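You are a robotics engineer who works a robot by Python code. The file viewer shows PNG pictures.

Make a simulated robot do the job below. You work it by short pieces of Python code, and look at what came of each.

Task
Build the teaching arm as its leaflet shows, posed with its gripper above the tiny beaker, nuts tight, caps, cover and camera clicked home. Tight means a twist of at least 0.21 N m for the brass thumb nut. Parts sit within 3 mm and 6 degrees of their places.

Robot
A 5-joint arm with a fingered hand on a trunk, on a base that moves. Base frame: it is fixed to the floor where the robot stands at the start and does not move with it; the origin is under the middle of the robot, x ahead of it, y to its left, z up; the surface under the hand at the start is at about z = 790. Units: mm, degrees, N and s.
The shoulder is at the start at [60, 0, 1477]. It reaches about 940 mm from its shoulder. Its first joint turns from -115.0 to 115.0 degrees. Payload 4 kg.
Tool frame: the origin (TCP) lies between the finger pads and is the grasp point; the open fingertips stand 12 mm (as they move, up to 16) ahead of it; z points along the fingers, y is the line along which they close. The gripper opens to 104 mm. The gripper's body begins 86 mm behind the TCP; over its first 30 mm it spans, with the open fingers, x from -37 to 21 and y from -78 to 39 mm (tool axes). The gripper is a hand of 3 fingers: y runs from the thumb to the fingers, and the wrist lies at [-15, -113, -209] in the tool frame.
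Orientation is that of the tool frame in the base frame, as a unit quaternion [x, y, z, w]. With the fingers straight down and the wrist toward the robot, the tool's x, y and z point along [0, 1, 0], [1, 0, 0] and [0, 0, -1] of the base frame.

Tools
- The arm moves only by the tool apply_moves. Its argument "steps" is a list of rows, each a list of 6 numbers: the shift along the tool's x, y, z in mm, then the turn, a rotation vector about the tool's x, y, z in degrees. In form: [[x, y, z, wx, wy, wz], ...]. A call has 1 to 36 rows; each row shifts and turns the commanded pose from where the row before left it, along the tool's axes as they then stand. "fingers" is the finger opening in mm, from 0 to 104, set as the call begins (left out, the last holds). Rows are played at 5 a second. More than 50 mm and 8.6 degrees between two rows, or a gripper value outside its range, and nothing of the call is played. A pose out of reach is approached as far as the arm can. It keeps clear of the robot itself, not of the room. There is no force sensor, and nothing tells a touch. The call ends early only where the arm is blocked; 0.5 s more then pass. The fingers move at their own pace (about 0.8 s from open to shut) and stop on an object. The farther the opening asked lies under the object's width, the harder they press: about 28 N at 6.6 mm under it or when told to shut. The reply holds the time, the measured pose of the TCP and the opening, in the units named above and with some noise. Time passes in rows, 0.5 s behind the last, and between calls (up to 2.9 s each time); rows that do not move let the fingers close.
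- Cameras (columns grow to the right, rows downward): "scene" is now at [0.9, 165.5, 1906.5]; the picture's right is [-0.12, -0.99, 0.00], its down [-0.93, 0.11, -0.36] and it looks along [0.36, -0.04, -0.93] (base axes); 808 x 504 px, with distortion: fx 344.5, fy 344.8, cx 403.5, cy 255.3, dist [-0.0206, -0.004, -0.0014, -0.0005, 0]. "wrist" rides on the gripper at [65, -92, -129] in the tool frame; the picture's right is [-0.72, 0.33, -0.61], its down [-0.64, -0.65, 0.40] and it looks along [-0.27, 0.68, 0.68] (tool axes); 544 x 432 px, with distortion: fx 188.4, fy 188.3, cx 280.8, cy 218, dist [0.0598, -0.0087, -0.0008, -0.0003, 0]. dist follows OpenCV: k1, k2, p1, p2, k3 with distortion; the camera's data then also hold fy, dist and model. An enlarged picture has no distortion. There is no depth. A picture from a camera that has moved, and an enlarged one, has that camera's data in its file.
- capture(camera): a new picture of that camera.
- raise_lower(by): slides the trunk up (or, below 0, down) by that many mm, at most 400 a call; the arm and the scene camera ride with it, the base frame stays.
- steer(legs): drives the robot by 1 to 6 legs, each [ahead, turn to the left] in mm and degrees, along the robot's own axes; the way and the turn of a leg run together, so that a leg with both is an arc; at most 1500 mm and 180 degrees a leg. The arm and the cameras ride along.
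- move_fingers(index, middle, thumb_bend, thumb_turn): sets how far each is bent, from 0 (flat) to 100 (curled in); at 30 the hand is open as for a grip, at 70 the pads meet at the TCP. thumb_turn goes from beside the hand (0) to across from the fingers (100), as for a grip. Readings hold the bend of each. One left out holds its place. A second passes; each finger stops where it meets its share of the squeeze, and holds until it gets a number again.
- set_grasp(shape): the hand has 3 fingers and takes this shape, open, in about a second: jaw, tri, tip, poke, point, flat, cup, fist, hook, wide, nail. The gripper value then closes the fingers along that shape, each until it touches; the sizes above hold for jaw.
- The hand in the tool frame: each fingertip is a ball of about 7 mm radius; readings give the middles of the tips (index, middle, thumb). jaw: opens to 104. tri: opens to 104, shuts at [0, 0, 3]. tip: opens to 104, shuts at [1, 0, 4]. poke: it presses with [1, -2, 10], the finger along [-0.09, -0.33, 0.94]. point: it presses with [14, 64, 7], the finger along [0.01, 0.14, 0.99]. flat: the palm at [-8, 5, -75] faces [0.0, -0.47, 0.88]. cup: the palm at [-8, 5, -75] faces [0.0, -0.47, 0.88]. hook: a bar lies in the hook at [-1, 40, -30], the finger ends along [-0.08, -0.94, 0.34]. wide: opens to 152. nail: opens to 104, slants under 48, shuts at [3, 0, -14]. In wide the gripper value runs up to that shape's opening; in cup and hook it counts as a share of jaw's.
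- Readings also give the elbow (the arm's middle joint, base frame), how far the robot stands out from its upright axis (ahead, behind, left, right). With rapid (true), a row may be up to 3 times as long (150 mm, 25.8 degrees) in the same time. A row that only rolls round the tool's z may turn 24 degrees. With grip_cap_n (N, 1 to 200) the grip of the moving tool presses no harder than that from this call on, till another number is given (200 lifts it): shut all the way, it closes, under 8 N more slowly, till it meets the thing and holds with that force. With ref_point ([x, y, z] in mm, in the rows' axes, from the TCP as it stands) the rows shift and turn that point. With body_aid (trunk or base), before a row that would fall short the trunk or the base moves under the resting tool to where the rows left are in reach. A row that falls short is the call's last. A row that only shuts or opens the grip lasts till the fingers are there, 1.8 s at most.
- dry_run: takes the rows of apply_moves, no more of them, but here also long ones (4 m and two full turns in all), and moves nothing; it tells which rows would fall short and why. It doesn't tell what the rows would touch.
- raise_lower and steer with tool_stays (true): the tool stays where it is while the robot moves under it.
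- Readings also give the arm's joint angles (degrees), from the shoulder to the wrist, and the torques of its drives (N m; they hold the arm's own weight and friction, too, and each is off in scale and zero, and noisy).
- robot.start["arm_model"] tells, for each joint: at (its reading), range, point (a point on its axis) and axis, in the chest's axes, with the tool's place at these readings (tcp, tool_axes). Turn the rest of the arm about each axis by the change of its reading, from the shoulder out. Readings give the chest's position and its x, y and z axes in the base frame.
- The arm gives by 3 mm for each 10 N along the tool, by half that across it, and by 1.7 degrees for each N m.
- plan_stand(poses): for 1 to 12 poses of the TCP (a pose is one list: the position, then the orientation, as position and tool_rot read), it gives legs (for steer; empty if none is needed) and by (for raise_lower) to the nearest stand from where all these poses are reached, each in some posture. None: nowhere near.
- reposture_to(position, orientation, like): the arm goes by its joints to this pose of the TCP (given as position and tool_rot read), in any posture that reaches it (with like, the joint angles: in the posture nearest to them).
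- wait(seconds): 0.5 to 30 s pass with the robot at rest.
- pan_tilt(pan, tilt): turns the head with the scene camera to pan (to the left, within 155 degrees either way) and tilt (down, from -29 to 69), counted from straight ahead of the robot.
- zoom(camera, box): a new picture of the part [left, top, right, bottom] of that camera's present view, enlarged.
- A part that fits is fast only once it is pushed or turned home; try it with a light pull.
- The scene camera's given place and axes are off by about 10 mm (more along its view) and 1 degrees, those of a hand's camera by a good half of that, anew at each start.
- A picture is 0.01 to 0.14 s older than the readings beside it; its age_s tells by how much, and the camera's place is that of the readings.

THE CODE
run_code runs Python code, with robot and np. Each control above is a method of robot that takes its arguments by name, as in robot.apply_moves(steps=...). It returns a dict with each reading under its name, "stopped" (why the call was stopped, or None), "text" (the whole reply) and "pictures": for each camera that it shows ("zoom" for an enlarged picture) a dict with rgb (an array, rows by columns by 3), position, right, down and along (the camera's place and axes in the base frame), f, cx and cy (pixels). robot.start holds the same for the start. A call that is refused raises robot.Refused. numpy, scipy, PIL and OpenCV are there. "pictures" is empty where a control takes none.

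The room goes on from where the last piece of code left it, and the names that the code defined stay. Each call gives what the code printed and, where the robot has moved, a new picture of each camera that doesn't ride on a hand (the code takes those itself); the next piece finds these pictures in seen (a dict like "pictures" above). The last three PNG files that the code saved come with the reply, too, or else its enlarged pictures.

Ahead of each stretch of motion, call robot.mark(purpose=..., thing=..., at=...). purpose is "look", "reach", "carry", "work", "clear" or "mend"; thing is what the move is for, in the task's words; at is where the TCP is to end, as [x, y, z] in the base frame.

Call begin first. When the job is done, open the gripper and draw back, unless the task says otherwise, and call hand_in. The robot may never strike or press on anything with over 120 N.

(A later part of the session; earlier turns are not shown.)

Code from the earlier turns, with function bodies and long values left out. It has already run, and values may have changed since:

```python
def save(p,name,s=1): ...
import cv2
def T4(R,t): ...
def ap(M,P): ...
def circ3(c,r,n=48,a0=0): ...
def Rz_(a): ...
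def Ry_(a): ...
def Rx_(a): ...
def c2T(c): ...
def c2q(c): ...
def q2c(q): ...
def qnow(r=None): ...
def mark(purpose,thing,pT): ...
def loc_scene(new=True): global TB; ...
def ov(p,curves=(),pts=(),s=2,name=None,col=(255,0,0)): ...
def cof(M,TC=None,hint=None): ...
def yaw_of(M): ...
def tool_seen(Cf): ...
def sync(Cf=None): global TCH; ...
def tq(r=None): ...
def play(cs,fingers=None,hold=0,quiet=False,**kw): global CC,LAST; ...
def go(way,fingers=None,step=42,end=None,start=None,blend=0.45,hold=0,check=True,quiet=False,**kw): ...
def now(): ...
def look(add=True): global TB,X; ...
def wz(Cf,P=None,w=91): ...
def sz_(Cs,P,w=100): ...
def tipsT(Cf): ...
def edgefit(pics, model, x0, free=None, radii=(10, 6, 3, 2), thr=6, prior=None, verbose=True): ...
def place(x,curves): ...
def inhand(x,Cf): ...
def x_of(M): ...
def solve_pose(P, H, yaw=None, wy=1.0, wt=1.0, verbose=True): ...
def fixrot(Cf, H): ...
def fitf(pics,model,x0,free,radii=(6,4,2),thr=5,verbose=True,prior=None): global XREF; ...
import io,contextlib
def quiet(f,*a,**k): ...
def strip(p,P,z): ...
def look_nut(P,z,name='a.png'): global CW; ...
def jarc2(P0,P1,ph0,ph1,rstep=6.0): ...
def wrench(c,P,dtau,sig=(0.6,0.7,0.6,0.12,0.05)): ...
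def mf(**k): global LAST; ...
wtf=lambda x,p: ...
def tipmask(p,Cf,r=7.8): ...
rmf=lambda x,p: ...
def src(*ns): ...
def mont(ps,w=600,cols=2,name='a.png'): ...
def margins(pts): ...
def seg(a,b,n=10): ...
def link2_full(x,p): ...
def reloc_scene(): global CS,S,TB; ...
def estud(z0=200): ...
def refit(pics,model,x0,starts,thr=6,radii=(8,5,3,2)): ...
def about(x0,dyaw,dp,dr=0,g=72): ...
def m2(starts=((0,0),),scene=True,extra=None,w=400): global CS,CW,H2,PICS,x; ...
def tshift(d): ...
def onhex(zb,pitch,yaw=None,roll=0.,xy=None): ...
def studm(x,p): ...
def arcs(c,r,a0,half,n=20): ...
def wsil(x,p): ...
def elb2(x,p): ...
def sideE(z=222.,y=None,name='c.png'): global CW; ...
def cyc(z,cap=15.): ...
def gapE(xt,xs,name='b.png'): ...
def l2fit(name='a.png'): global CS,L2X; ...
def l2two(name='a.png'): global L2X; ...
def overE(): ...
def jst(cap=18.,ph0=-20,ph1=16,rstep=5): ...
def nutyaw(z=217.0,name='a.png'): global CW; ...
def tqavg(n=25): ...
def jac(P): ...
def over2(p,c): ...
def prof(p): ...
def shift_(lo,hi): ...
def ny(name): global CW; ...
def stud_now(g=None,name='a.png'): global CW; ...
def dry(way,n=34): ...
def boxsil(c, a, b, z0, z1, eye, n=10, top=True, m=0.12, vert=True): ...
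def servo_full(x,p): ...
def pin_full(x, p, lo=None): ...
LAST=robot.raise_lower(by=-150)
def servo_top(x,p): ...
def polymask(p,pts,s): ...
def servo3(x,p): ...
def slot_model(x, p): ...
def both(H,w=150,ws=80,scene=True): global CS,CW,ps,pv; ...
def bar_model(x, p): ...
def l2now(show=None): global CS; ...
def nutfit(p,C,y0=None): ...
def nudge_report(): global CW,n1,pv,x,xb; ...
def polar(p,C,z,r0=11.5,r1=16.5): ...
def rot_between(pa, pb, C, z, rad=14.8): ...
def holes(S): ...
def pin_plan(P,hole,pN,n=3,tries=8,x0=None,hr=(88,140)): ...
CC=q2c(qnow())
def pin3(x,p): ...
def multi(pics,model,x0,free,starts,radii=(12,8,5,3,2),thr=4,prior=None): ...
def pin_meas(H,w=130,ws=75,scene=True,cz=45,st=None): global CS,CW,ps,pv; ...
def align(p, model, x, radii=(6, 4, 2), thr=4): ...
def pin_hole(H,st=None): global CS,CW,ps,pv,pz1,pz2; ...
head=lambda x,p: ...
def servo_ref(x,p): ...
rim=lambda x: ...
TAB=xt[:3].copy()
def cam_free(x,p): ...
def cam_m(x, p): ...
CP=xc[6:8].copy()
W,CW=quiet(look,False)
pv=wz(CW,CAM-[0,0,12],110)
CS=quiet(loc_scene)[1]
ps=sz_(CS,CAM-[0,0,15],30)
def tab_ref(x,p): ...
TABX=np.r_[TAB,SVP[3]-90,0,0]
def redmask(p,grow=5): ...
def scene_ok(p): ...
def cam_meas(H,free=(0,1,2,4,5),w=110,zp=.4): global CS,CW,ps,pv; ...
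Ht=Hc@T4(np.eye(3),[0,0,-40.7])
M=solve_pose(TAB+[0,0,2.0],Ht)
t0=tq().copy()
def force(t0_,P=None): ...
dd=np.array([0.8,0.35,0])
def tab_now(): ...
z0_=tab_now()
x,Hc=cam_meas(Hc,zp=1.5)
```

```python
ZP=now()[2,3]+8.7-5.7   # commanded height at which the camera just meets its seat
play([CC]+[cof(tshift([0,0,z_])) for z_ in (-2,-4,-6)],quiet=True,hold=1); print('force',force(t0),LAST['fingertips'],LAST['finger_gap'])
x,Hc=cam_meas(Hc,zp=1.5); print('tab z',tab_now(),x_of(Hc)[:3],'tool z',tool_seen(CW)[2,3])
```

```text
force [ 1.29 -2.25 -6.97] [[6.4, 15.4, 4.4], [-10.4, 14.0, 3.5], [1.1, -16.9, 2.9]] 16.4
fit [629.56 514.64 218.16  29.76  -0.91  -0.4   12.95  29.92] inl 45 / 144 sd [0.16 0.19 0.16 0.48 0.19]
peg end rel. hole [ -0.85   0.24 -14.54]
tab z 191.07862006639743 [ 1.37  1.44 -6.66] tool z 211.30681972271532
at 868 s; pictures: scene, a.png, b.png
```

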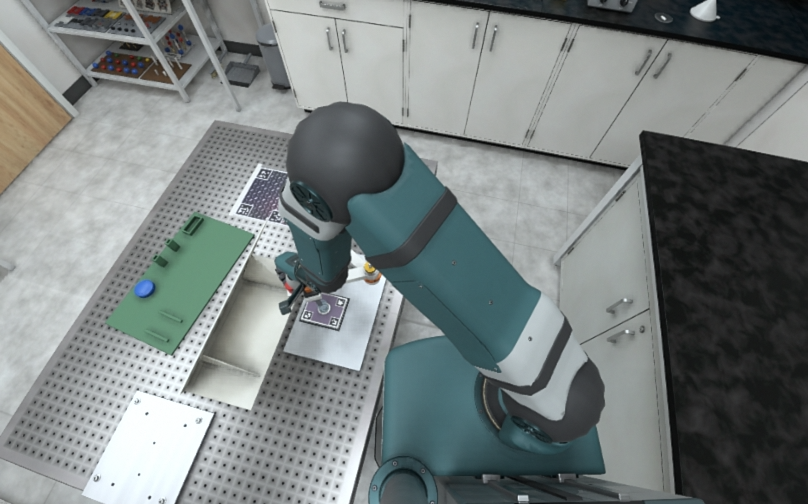

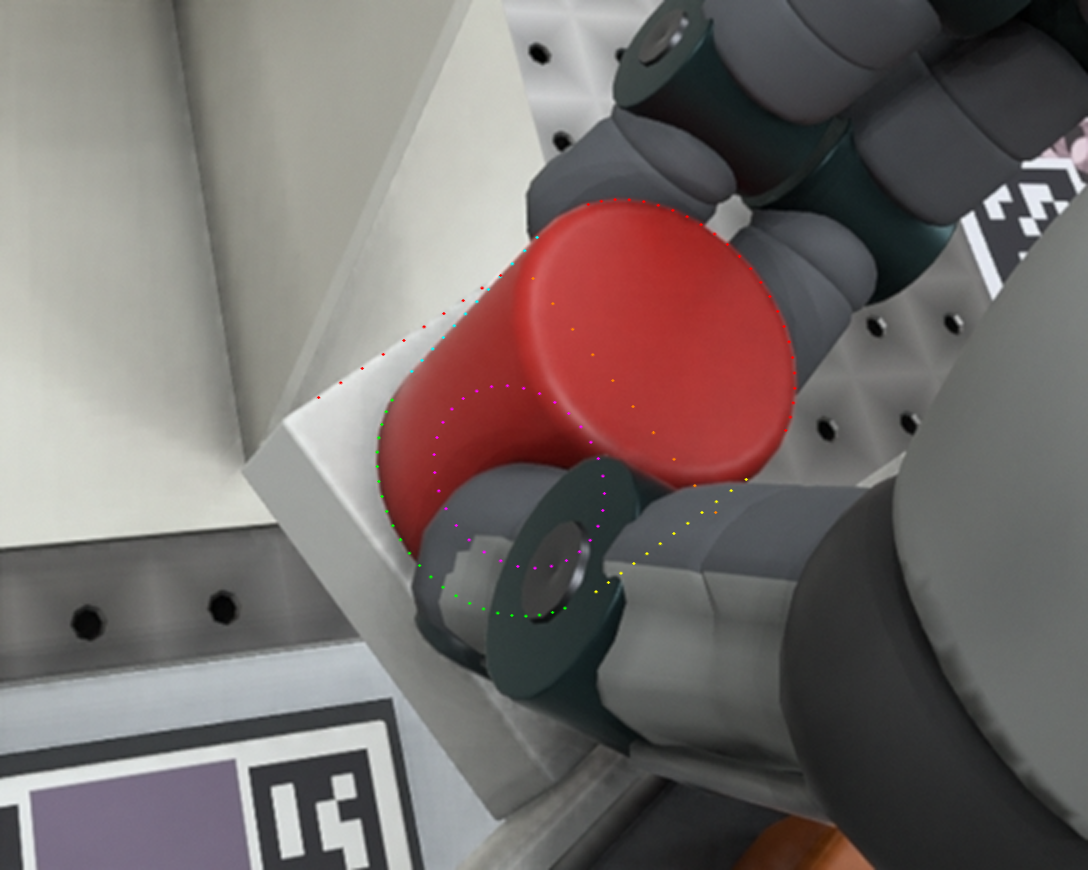

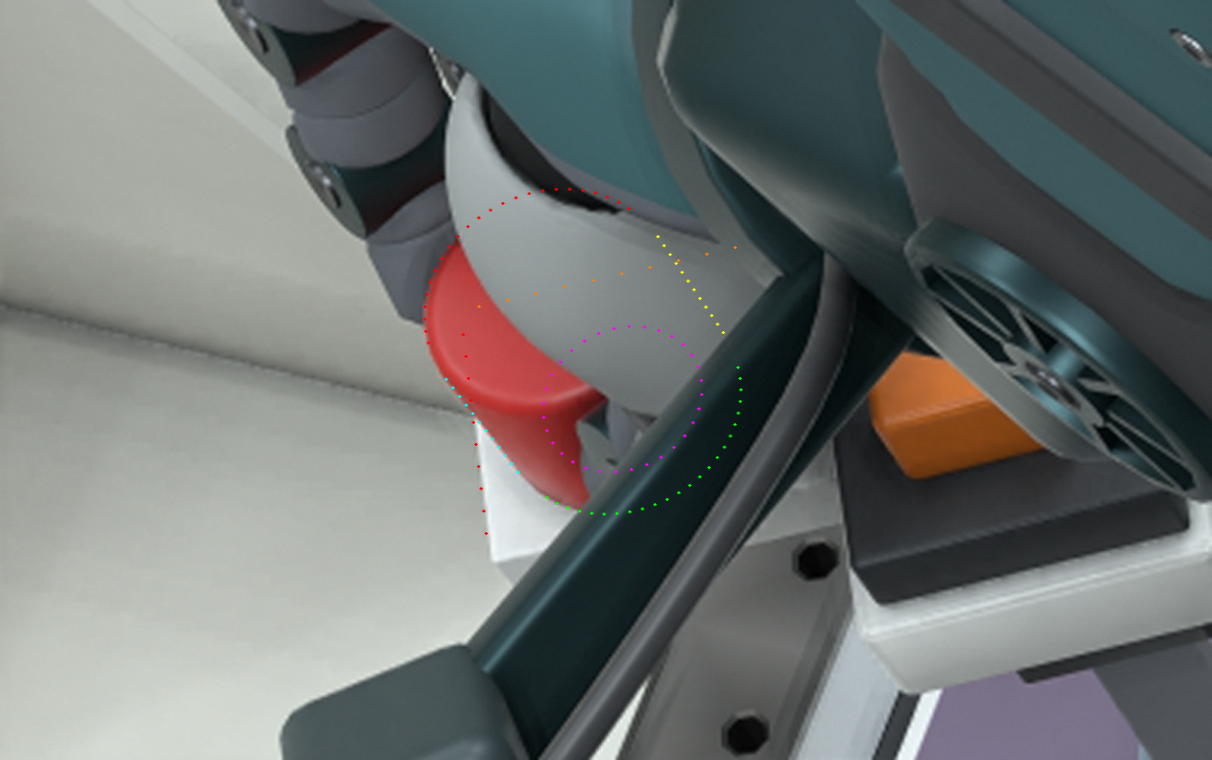

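```python
print(LAST['text'][:700]); print('dq',qnow()-c2q(CC),'tq change',tq()-t0)
Mm=TCH@c2T(q2c(qnow())); print('joint pose - commanded',Mm[:3,3]-now()[:3,3]); print(jac(now()[:3,3]).round(3))
save(wz(CW,TAB+[0,0,3],55),'a.png',2); save(sz_(CS,TAB+[0,0,8],22),'b.png',1.5)
```

```text
clock: 868.3
position: [729.3, -31.6, 1001.6]
tool_rot: [-0.402, 0.908, -0.025, -0.114]
finger_gap: 16.4
shape: jaw
bend: [63.0, 65.0, 62.0, 100.0]
fingertips: [[6.4, 15.4, 4.4], [-10.4, 14.0, 3.5], [1.1, -16.9, 2.9]]
joint angles: [-55.9, 46.1, 0.0, 122.8, 0.0, -30.4, 20.1]
joint torques: [-0.63, -7.61, -0.04, -0.1, -0.09, 0.9, -0.21]
elbow: [954.8, -116.0, 1534.5]
joints allow a turn about the tool's z of: [0.0, 0.0]
trunk travel left (down, up): [-840.0, 150.0]
robot x, y, heading: [1202.6, -295.7, 97.4]
stands out: [382.0, 286.0, 472.0, 326.0]
chest position: [1205.8, -295.5, 1327.5]
chest axes: [[-0.1306, 0.9914, 0.0005], [-0.9914, -0.1306, 0.0007], [0.0008, -0.0004, 1.0]]
head pan, til
dq [-0.1  -0.99  0.96  0.21 -0.  ] tq change [-0.9   4.25  2.75  1.66 -0.31]
joint pose - commanded [ 3.52 -2.27  4.51]
[[ 0.16  0.49 -0.   -0.    0.   -1.  ]
 [ 0.31 -0.12 -0.52 -0.35 -0.94 -0.  ]
 [ 0.5  -0.19 -0.24 -0.35 -0.94 -0.  ]
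 [ 0.18 -0.07 -0.14 -0.35 -0.94 -0.  ]
 [-0.03 -0.02  0.02 -0.62  0.24 -0.75]]
at 868 s; pictures: a.png, b.png
```

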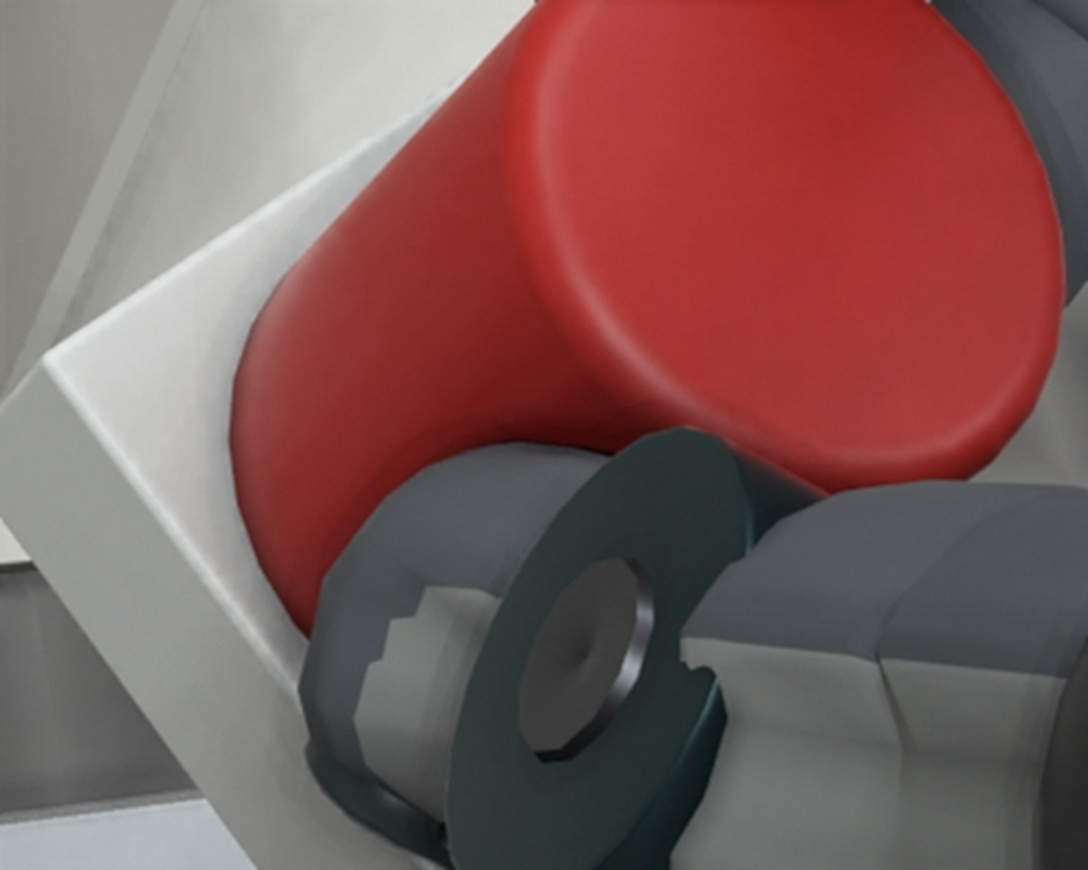

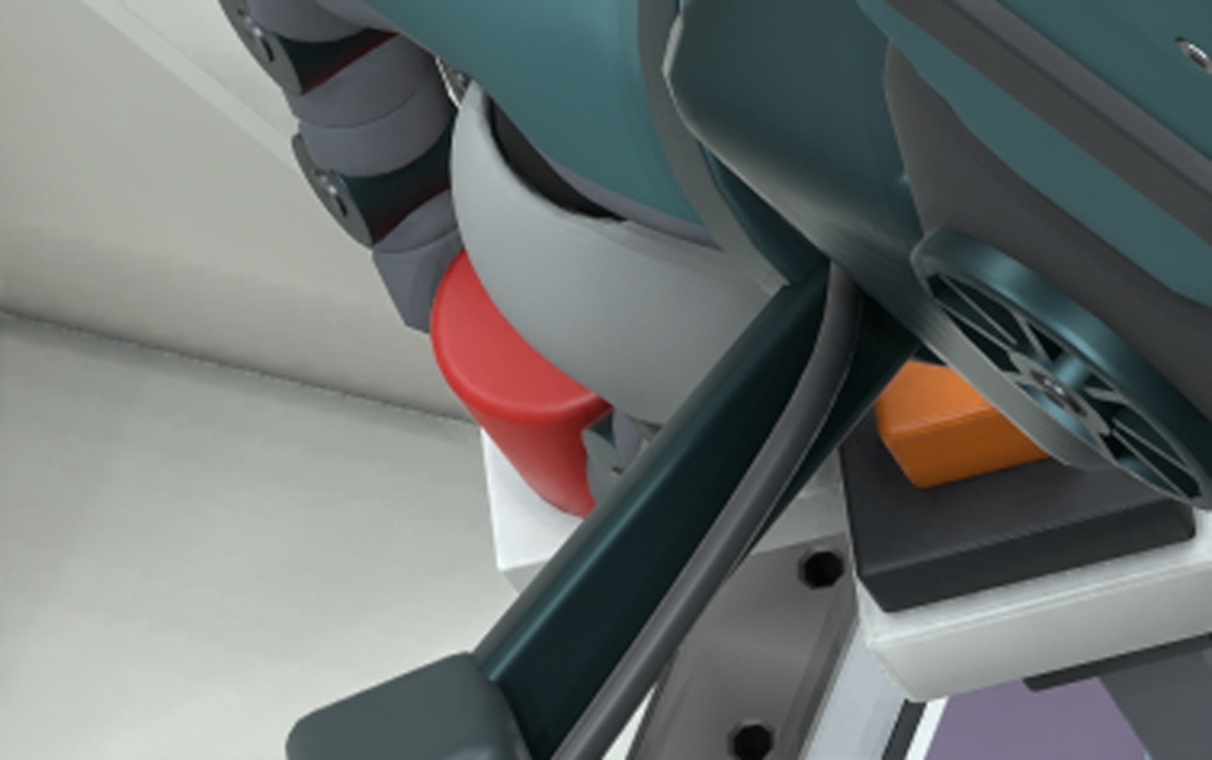

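```python
mark('work','red camera (light pull)',now()[:3,3]+[0,0,7])
ref_=wz(CW,TAB+[0,0,3],55)
play([CC]+[cof(tshift([0,0,z_])) for z_ in (3.5,7,10,12.3)],quiet=True,hold=1); print('tq change',tq()-t0,'force',force(t0),LAST['fingertips'],LAST['finger_gap'])
x,Hc=cam_meas(Hc,zp=1.0); print('tab z',tab_now(),x_of(Hc)[:3],'tool z',tool_seen(CW)[2,3]); mont([ref_,wz(CW,TAB+[0,0,5],55)],w=760,name='c.png')
```

```text
tq change [-0.37  0.38  0.29 -0.16 -0.07] force [ 0.01 -0.76 -0.56] [[6.4, 15.4, 4.4], [-10.4, 14.0, 3.5], [-0.8, -17.2, 3.0]] 15.3
fit [631.4  513.98 225.29  29.76   0.34   0.63  12.95  29.92] inl 44 / 144 sd [0.24 0.28 0.2  0.68 0.25]
peg end rel. hole [-0.09 -0.02 -7.41]
tab z 191.95748918901768 [ 1.18  0.53 -6.52] tool z 218.6623632698424
at 870 s; pictures: scene, a.png, b.png, c.png
```

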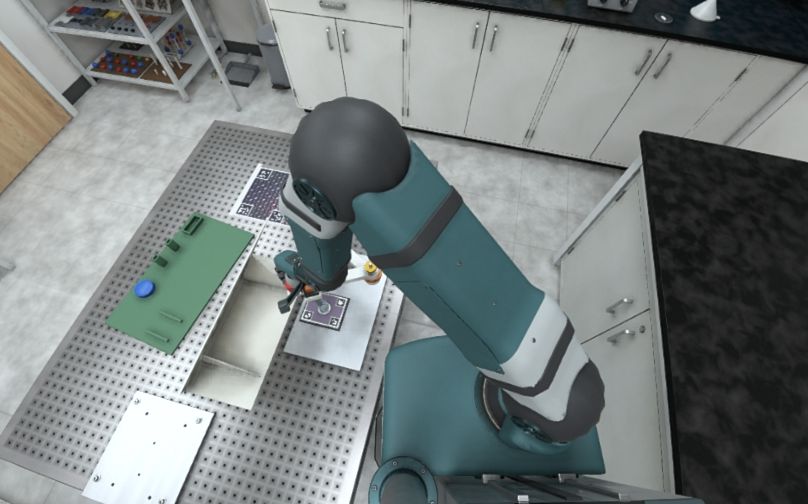

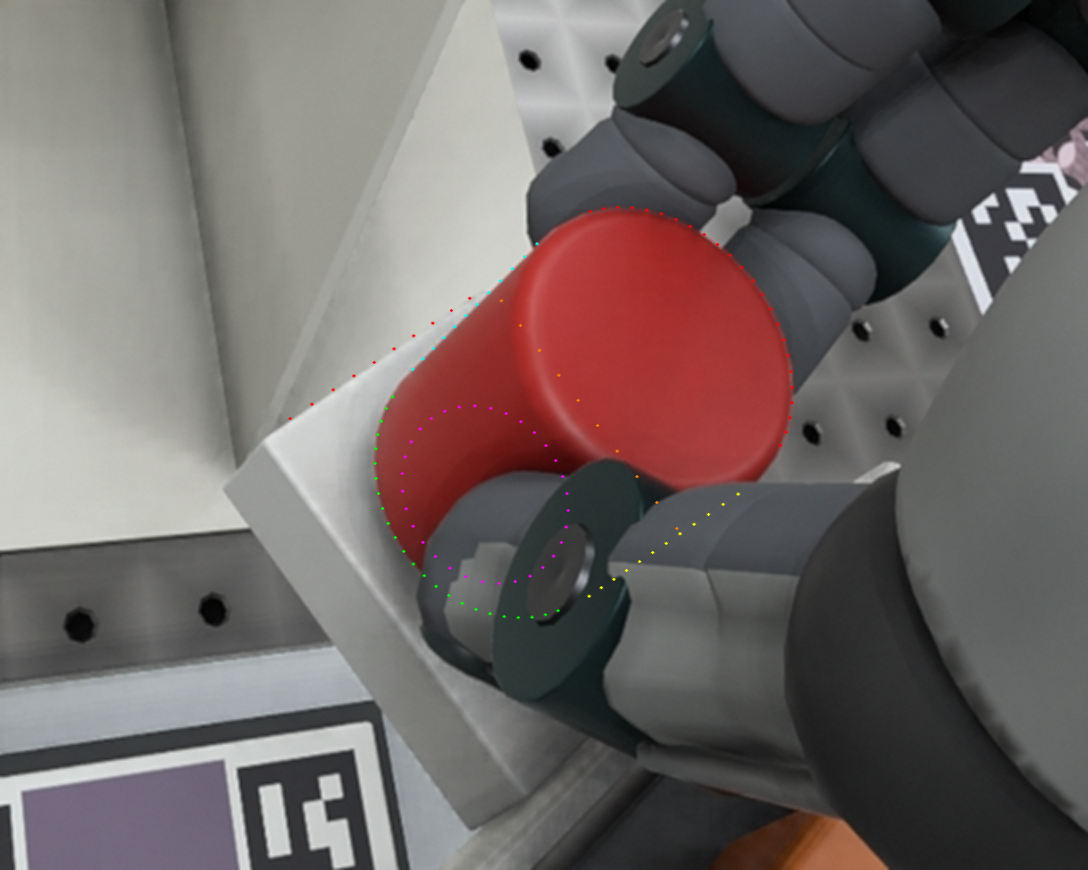

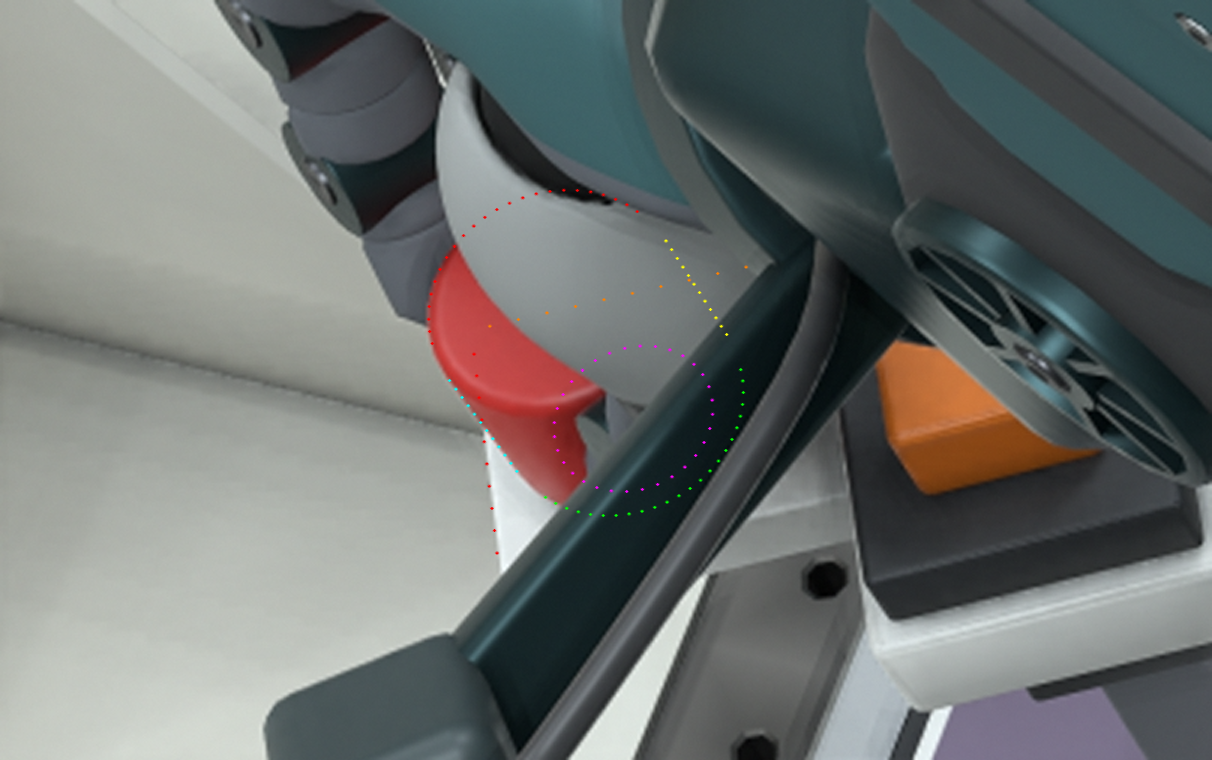

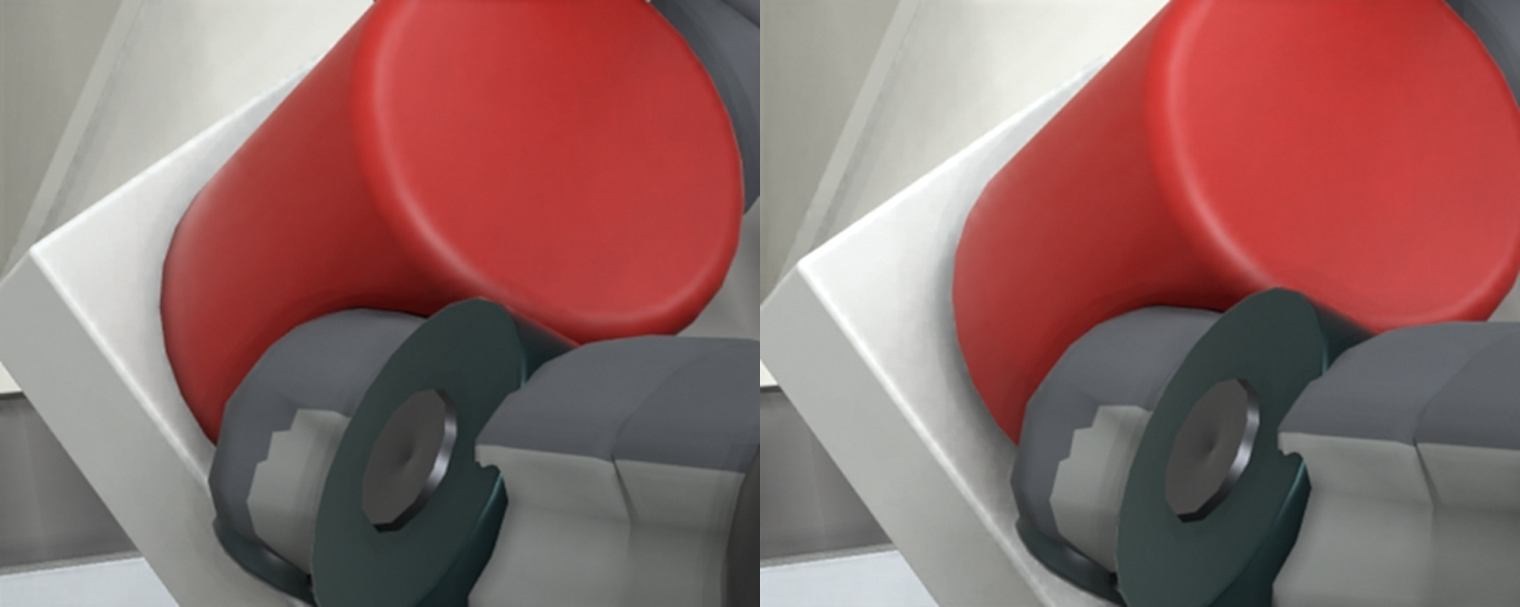

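```python
mark('work','red camera (lift clear, press again)',now()[:3,3]+[0,0,9])
play([CC]+[cof(tshift([0,0,z_])) for z_ in (4.5,9)],quiet=True,hold=1); t0=tq().copy(); print(t0,LAST['fingertips'],LAST['finger_gap'])
x,Hc=cam_meas(Hc,zp=.5); print('tab z',tab_now(),x_of(Hc)[:3],'tool z',tool_seen(CW)[2,3])
```

```text
[ -0.11 -11.51  -2.63  -0.76   0.08] [[6.4, 15.4, 4.4], [-10.4, 14.0, 3.5], [-0.8, -17.2, 3.0]] 15.3
fit [630.99 514.18 233.42  29.76  -0.28   0.38  12.95  29.92] inl 42 / 144 sd [0.2  0.17 0.15 0.54 0.28]
peg end rel. hole [-0.13 -0.1   0.71]
tab z 191.5587544354951 [ 1.02  0.83 -6.26] tool z 227.06410281412525
at 871 s; pictures: scene, a.png, b.png
```

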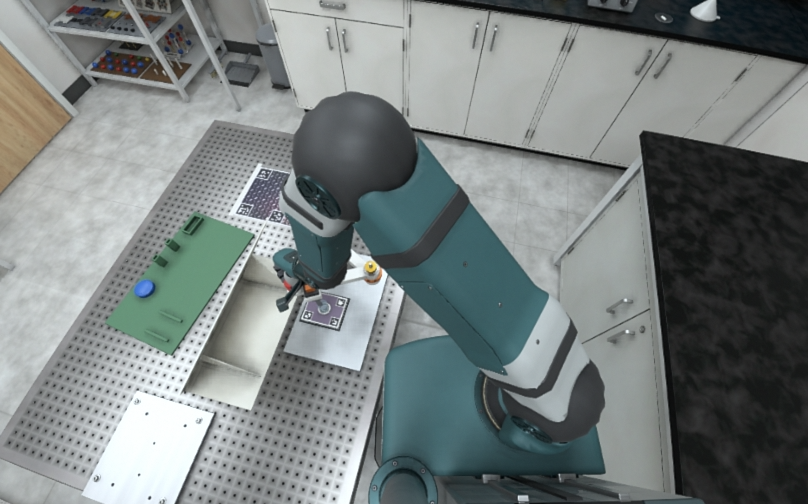

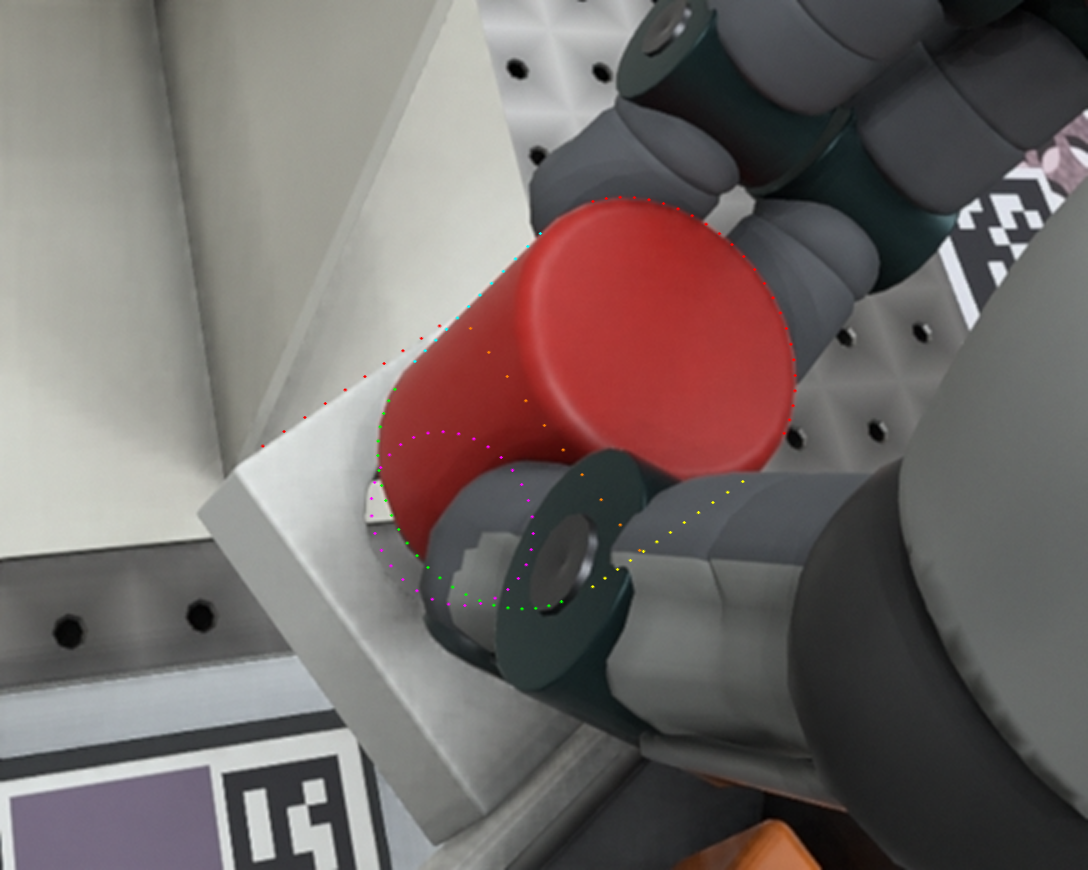

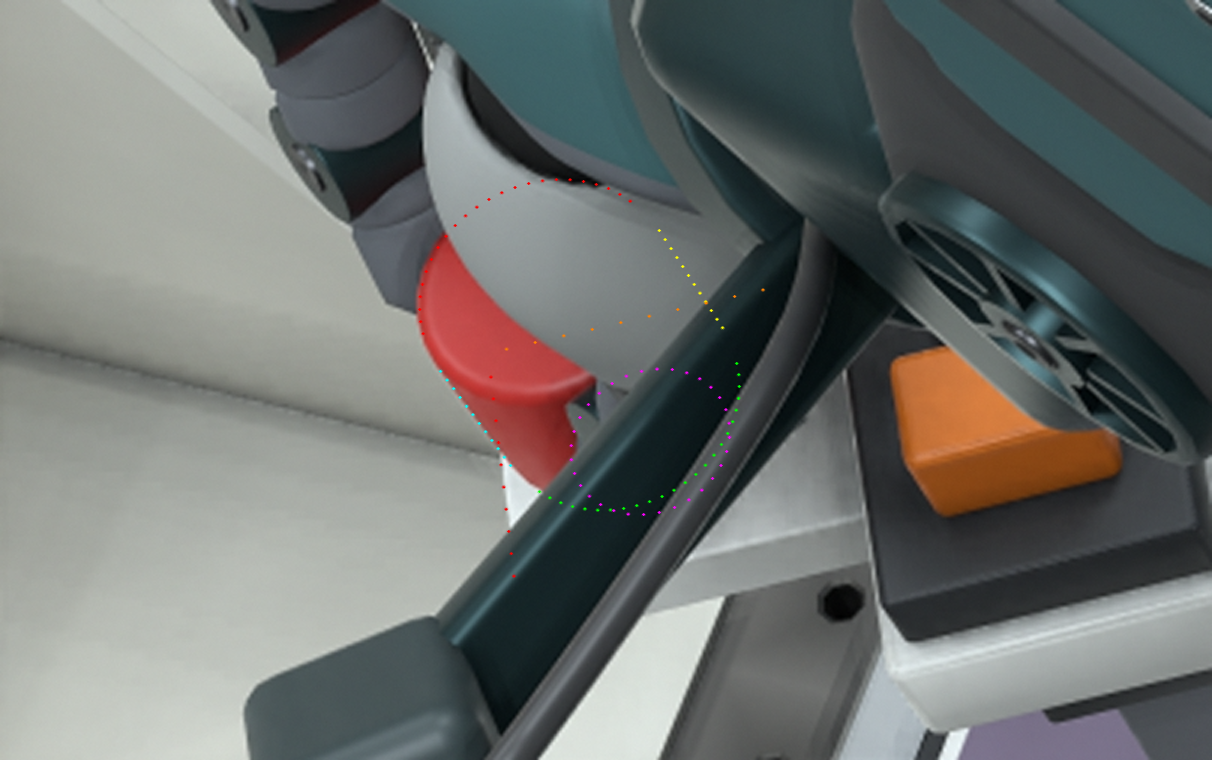

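```python
def tab3(x,p):
    # edges of the tab, frame and flange that both cameras see from this side; origin at the hole
    cv=[seg([16,-13,0],[16,13,0],12),seg([-14,14.9,-12.4],[14,14.9,-12.4],14),seg([16,14.9,-1.5],[16,14.9,-11],6),seg([10,-14.9,0],[15,-14.9,0],4)]
    return place(x[:6],cv)
def tab_fit(x0=None,name=None):
    p1=wz(CW,TAB+[0,0,-3],70); p1['mask']=tipmask(p1,CW)|redmask(p1,3); p2=sz_(CS,TAB+[0,0,-3],34); p2['mask']=redmask(p2,3)|(cv2.dilate((cv2.GaussianBlur(p2['rgb'],(0,0),2).max(2)<75).astype(np.uint8),np.ones((15,15),np.uint8))>0)
    v=multi([p1,p2],tab3,TABX if x0 is None else x0,[0,1,2],[np.array([0,0,z_,0,0,0]) for z_ in (0,-2,-4,-6,2)],radii=(10,6,4,2),thr=3)
    if name: mont([ov(p1,tab3(v,p1)),ov(p2,tab3(v,p2))],w=760,name=name)
    return v
tb0=tab_fit()
mark('work','red camera (click home)',now()[:3,3]-[0,0,18])
play([CC]+[cof(tshift([-0.1,0,z_])) for z_ in (-2,-5,-9,-13,-17,-21,-24.5,-27.5)],quiet=True,hold=2,grip_cap_n=26.0); print('tq change',tq()-t0,'Fz by joints',((tq()-t0)/jac(now()[:3,3])[:,2])[1:4],LAST['fingertips'],LAST['finger_gap'])
W,CW=quiet(look,False); x,Hc=cam_meas(Hc,zp=1.0); print(x_of(Hc)[:3],'tool z',tool_seen(CW)[2,3]); tb1=tab_fit(name='c.png')
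```

```text
fit [ 625.69  520.06  175.58 -151.57    0.      0.  ] inl 42 / 72 sd [0.34 0.37 1.02]
tq change [-1.42 10.54  5.63  4.33 -0.75] Fz by joints [-20.48 -23.78 -31.9 ] [[6.9, 15.8, 3.1], [-12.4, 13.7, 2.8], [-7.2, -14.8, 1.7]] 15.3
fit [634.24 510.95 227.66  29.76  10.84   6.98  12.95  29.92] inl 29 / 144 sd [0.22 0.14 0.37 0.32 0.36]
peg end rel. hole [-4.81  1.1  -4.02]
[  5.39  -5.97 -14.24] tool z 212.87549339779903
fit [ 634.83  510.2   205.12 -151.57    0.      0.  ] inl 16 / 72 sd [0.22 0.19 0.51]
at 873 s; pictures: scene, a.png, b.png, c.png
```

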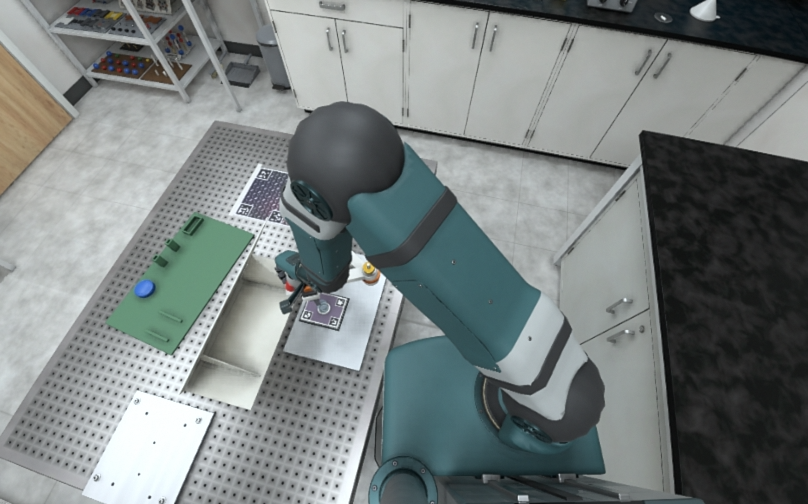

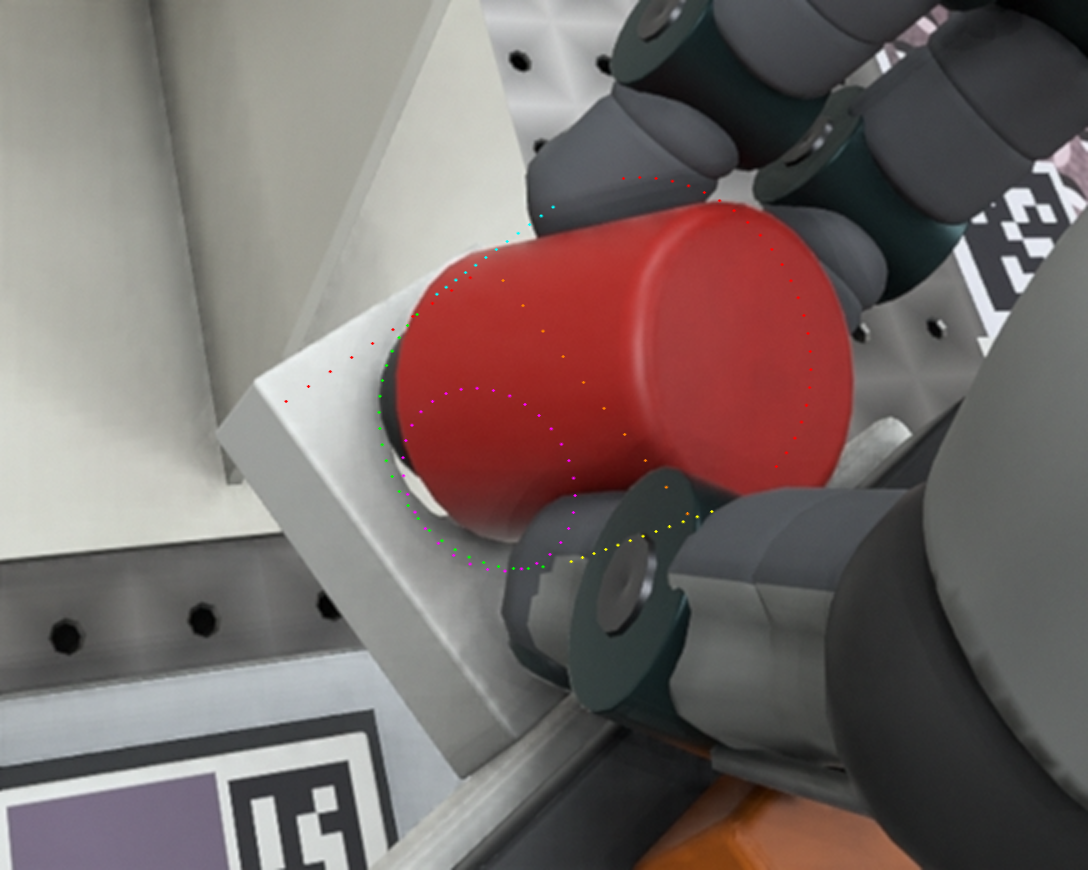

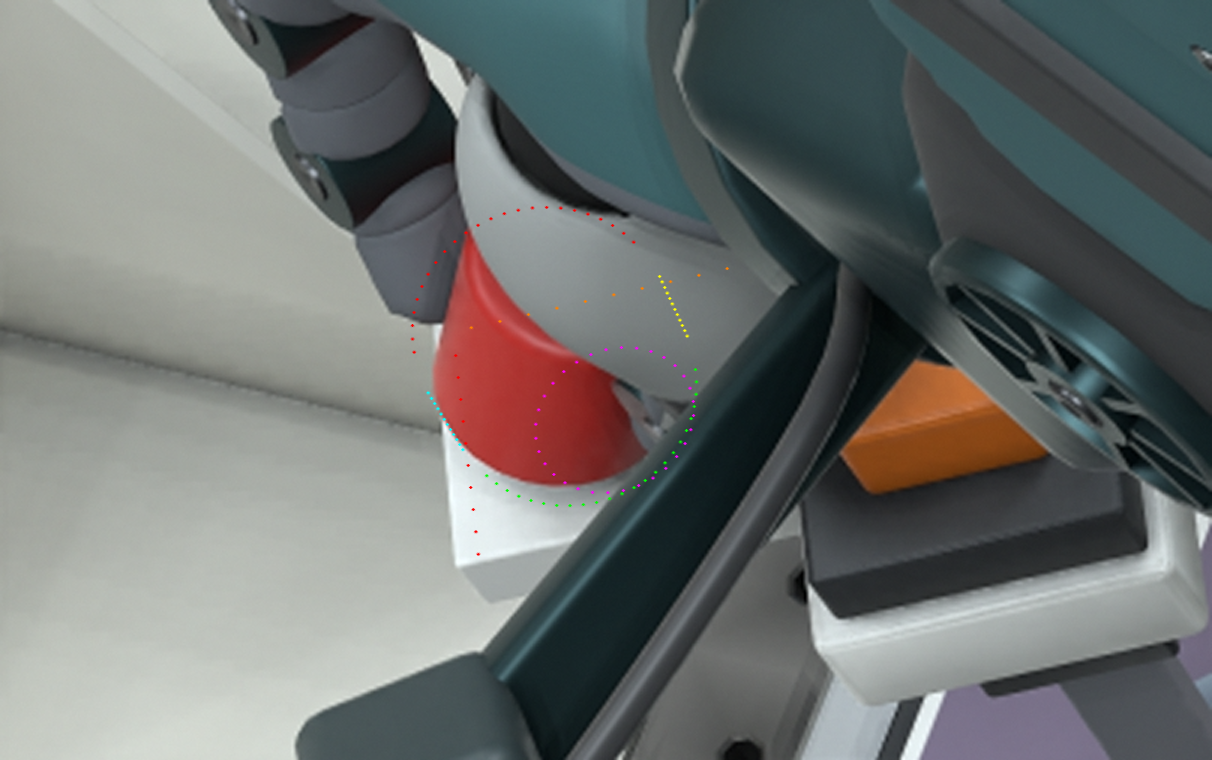

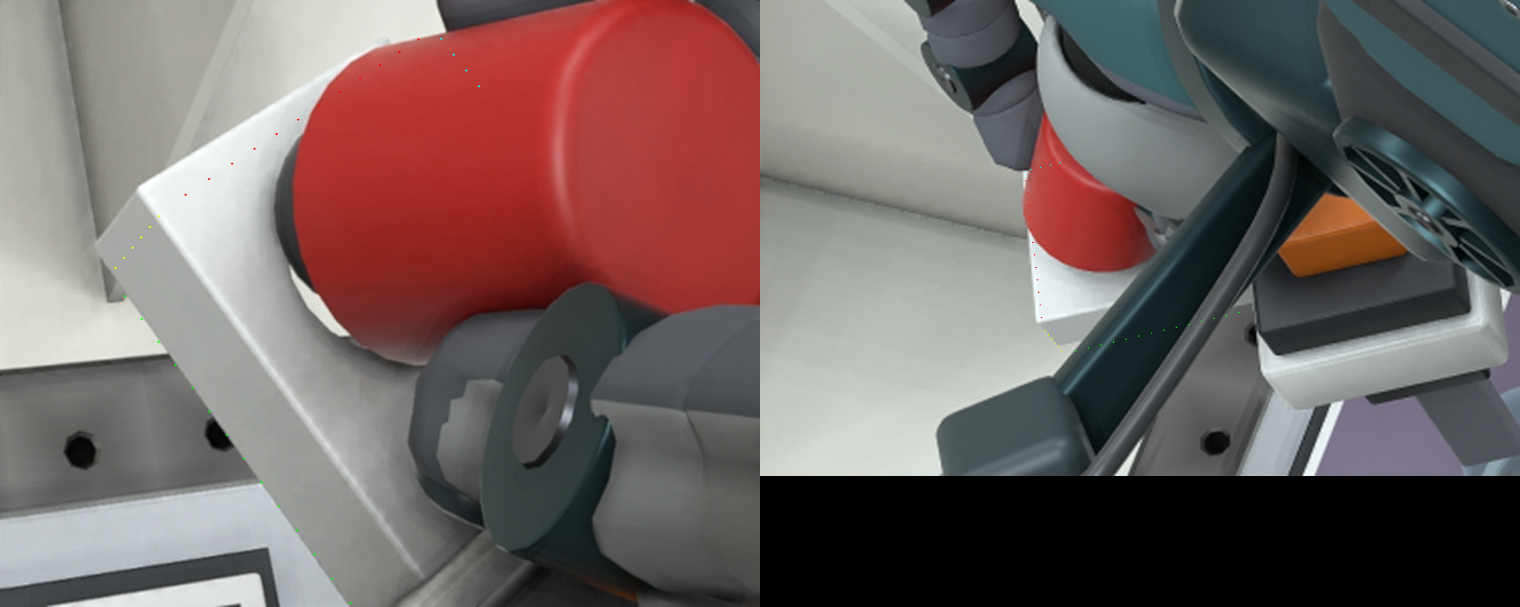

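```python
mark('mend','red camera',now()[:3,3]+[0,0,20])
play([CC]+[cof(tshift([0,0,z_])) for z_ in (5,11,17,23,29,33)],quiet=True,hold=1); print('tq change',tq()-t0,LAST['fingertips'],LAST['finger_gap'])
W,CW=quiet(look,False); CS=quiet(loc_scene)[1]; c0=ap(tool_seen(CW),[0,0,5]); pv=wz(CW,c0-[0,0,12],120); ps=sz_(CS,c0-[0,0,15],50)
ov(pv,tab_ref(TABX,pv),name='a.png'); ov(ps,tab_ref(TABX,ps),s=1.5,name='b.png'); print(tipsT(CW))
```

```text
tq change [-0.19  0.49 -0.24 -0.02 -0.03] [[7.4, 17.4, 3.8], [-12.4, 14.1, 4.2], [-6.0, -15.2, 2.3]] 14.3
[[612.34 517.66 231.04]
 [626.25 531.25 226.05]
 [646.41 509.05 228.  ]]
at 875 s; pictures: scene, a.png, b.png
```

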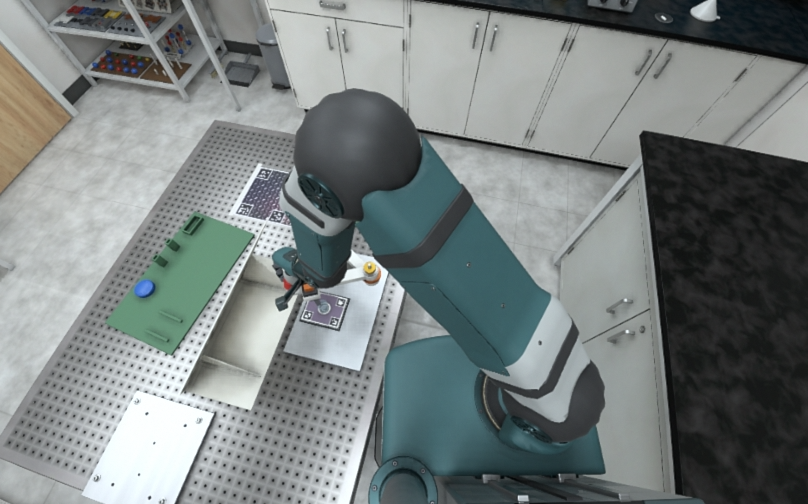

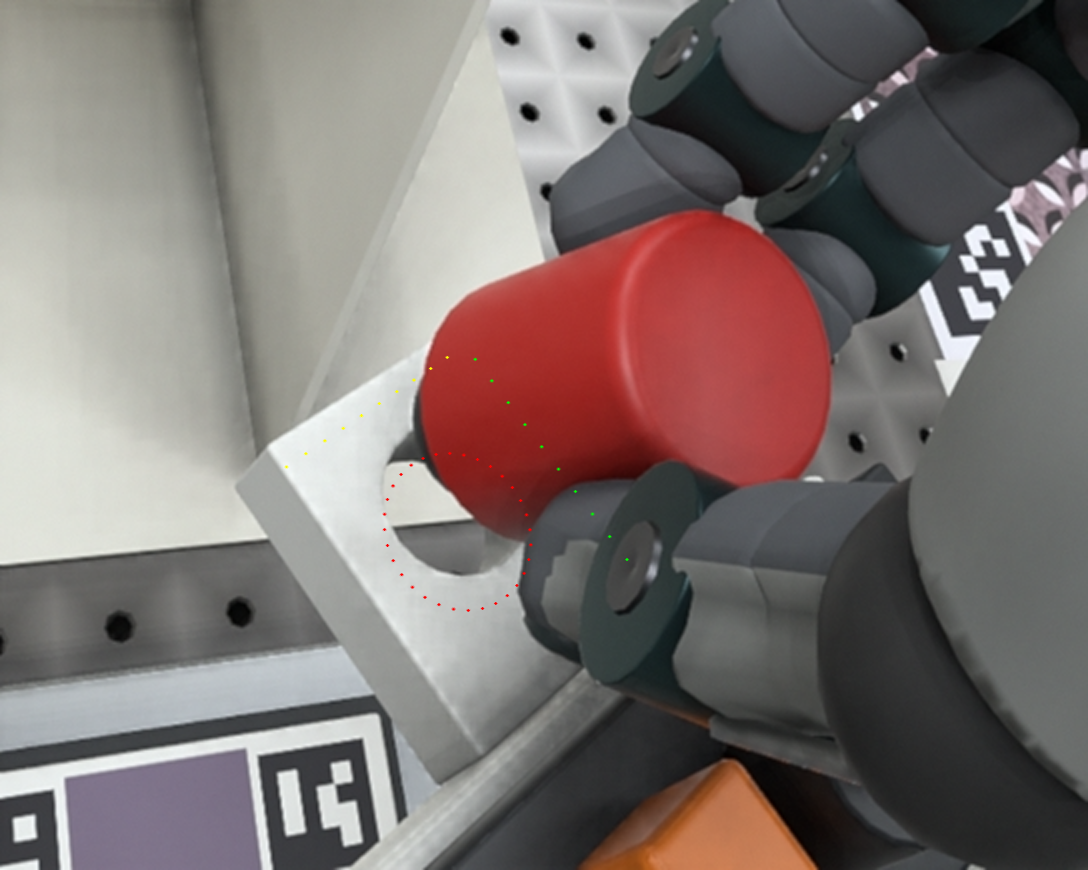

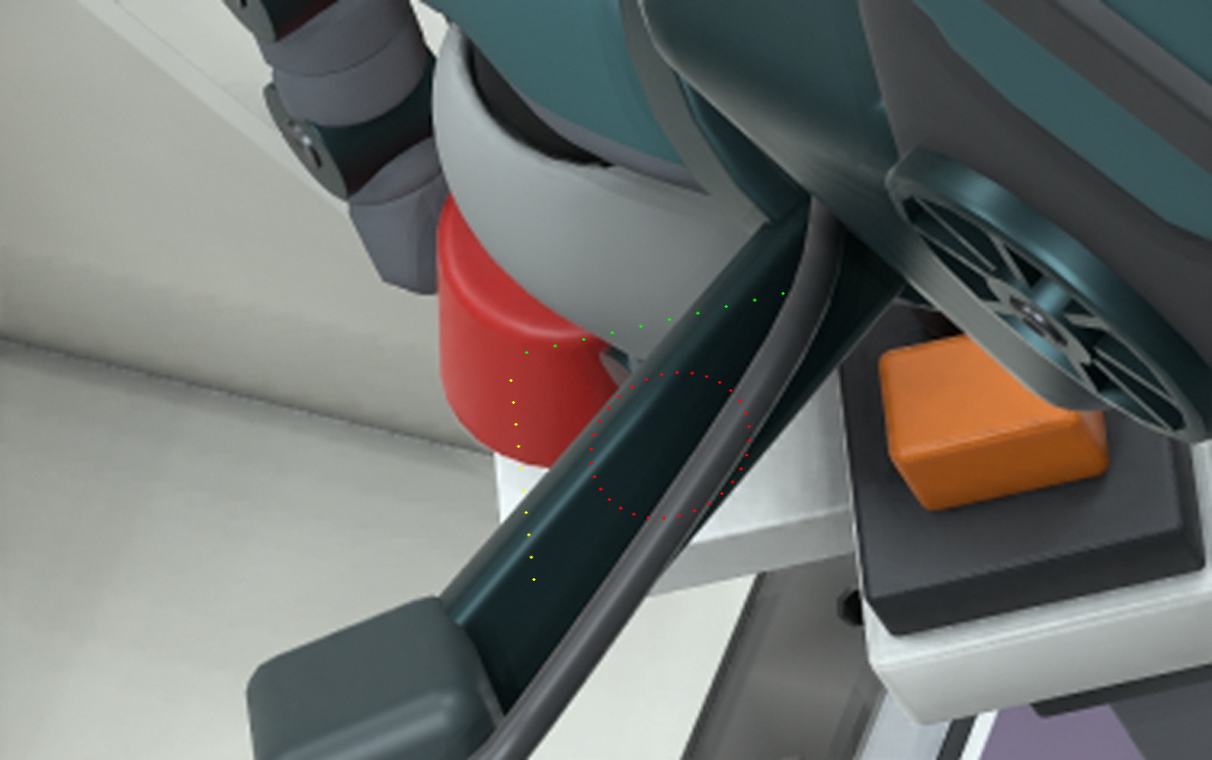

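```python
pv['mask']=tipmask(pv,CW); ps['mask']=~scene_ok(ps); yw=yaw_of(now())-90
ST2=[np.r_[np.zeros(4),a_,b_] for a_ in (-5,3) for b_ in (14,20,26)]
best=[]
for st in ST2:
    Rr=Rz_(yw)@Rx_(st[4])@Ry_(st[5]); x0=np.r_[tipsT(CW).T@[.25,.25,.5]+Rr@[0,0,13],yw,st[4],st[5],CP]; b_=io.StringIO()
    with contextlib.redirect_stdout(b_): xx=fitf([pv,ps],cam_m,x0,[0,1,2,4,5],radii=(20,14,10,6,4,2),thr=4)
    best.append((int(b_.getvalue().split('inl')[1].split('/')[0]),xx)); print(b_.getvalue().strip())
x=max(best,key=lambda t:t[0])[1]; Hc=fixrot(CW,inhand(x,CW)); print('in hand',x_of(Hc),'peg end',place(x[:6],[[[0,0,-40.7]]])[0][0])
ov(pv,cam_m(x,pv),name='a.png'); ov(ps,cam_m(x,ps),s=1.5,name='b.png')
def tab_ref(x,p): return place(x[:6],[circ3([0,0,0],8.55,32),seg([16,-13,0],[16,13,0],12),seg([-14,14.9,-12.4],[14,14.9,-12.4],14),seg([16,14.9,-1.5],[16,14.9,-11],6)])
p1=wz(CW,TAB+[0,0,-3],70); p1['mask']=tipmask(p1,CW)|redmask(p1,6)
v=multi([p1],tab_ref,TABX+[-3,0.5,0,0,0,0],[0,1],[np.zeros(6),np.r_[-1,0,0,0,0,0],np.r_[0,1,0,0,0,0]],radii=(14,10,6,4,2),thr=3); ov(p1,tab_ref(v,p1),name='c.png')
n1=nutfit(sz_(CS,[799.3,606,217],26),[798,604,217]); print('link1 dir %.2f'%np.degrees(np.arctan2(n1[1]-670.4,n1[0]-686.25)),'link2 dir %.2f'%np.degrees(np.arctan2(v[1]-n1[1],v[0]-n1[0])))
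```

```text
fit [631.34 519.61 241.5   53.25  -0.81  16.69  12.95  29.92] inl 40 / 144 sd [0.19 0.42 0.29 0.87 0.69]
fit [632.38 518.32 242.11  53.25   2.78  15.55  12.95  29.92] inl 40 / 144 sd [0.39 0.6  0.34 1.33 0.64]
fit [634.1  515.88 243.34  53.25   8.07  13.53  12.95  29.92] inl 46 / 144 sd [0.15 0.28 0.22 0.44 0.34]
fit [634.04 515.89 243.38  53.25   7.91  13.46  12.95  29.92] inl 45 / 144 sd [0.18 0.32 0.24 0.5  0.38]
fit [634.02 515.91 243.37  53.25   7.82  13.47  12.95  29.92] inl 45 / 144 sd [0.16 0.31 0.24 0.47 0.4 ]
fit [634.37 515.2  243.95  53.25   8.67  12.86  12.95  29.92] inl 45 / 144 sd [0.17 0.3  0.24 0.45 0.36]
in hand [  -0.85   -0.51  -11.6    -1.2    -5.11 -179.76] peg end [623.95 511.58 204.16]
fit [ 627.52  514.59  192.01 -151.57    0.      0.  ] inl 31 / 64 sd [0.02 0.02]
nut 102 [797.67 603.03 217.  ] yaw 23.72
link1 dir -31.16 link2 dir -152.54
at 875 s; pictures: a.png, b.png, c.png
```

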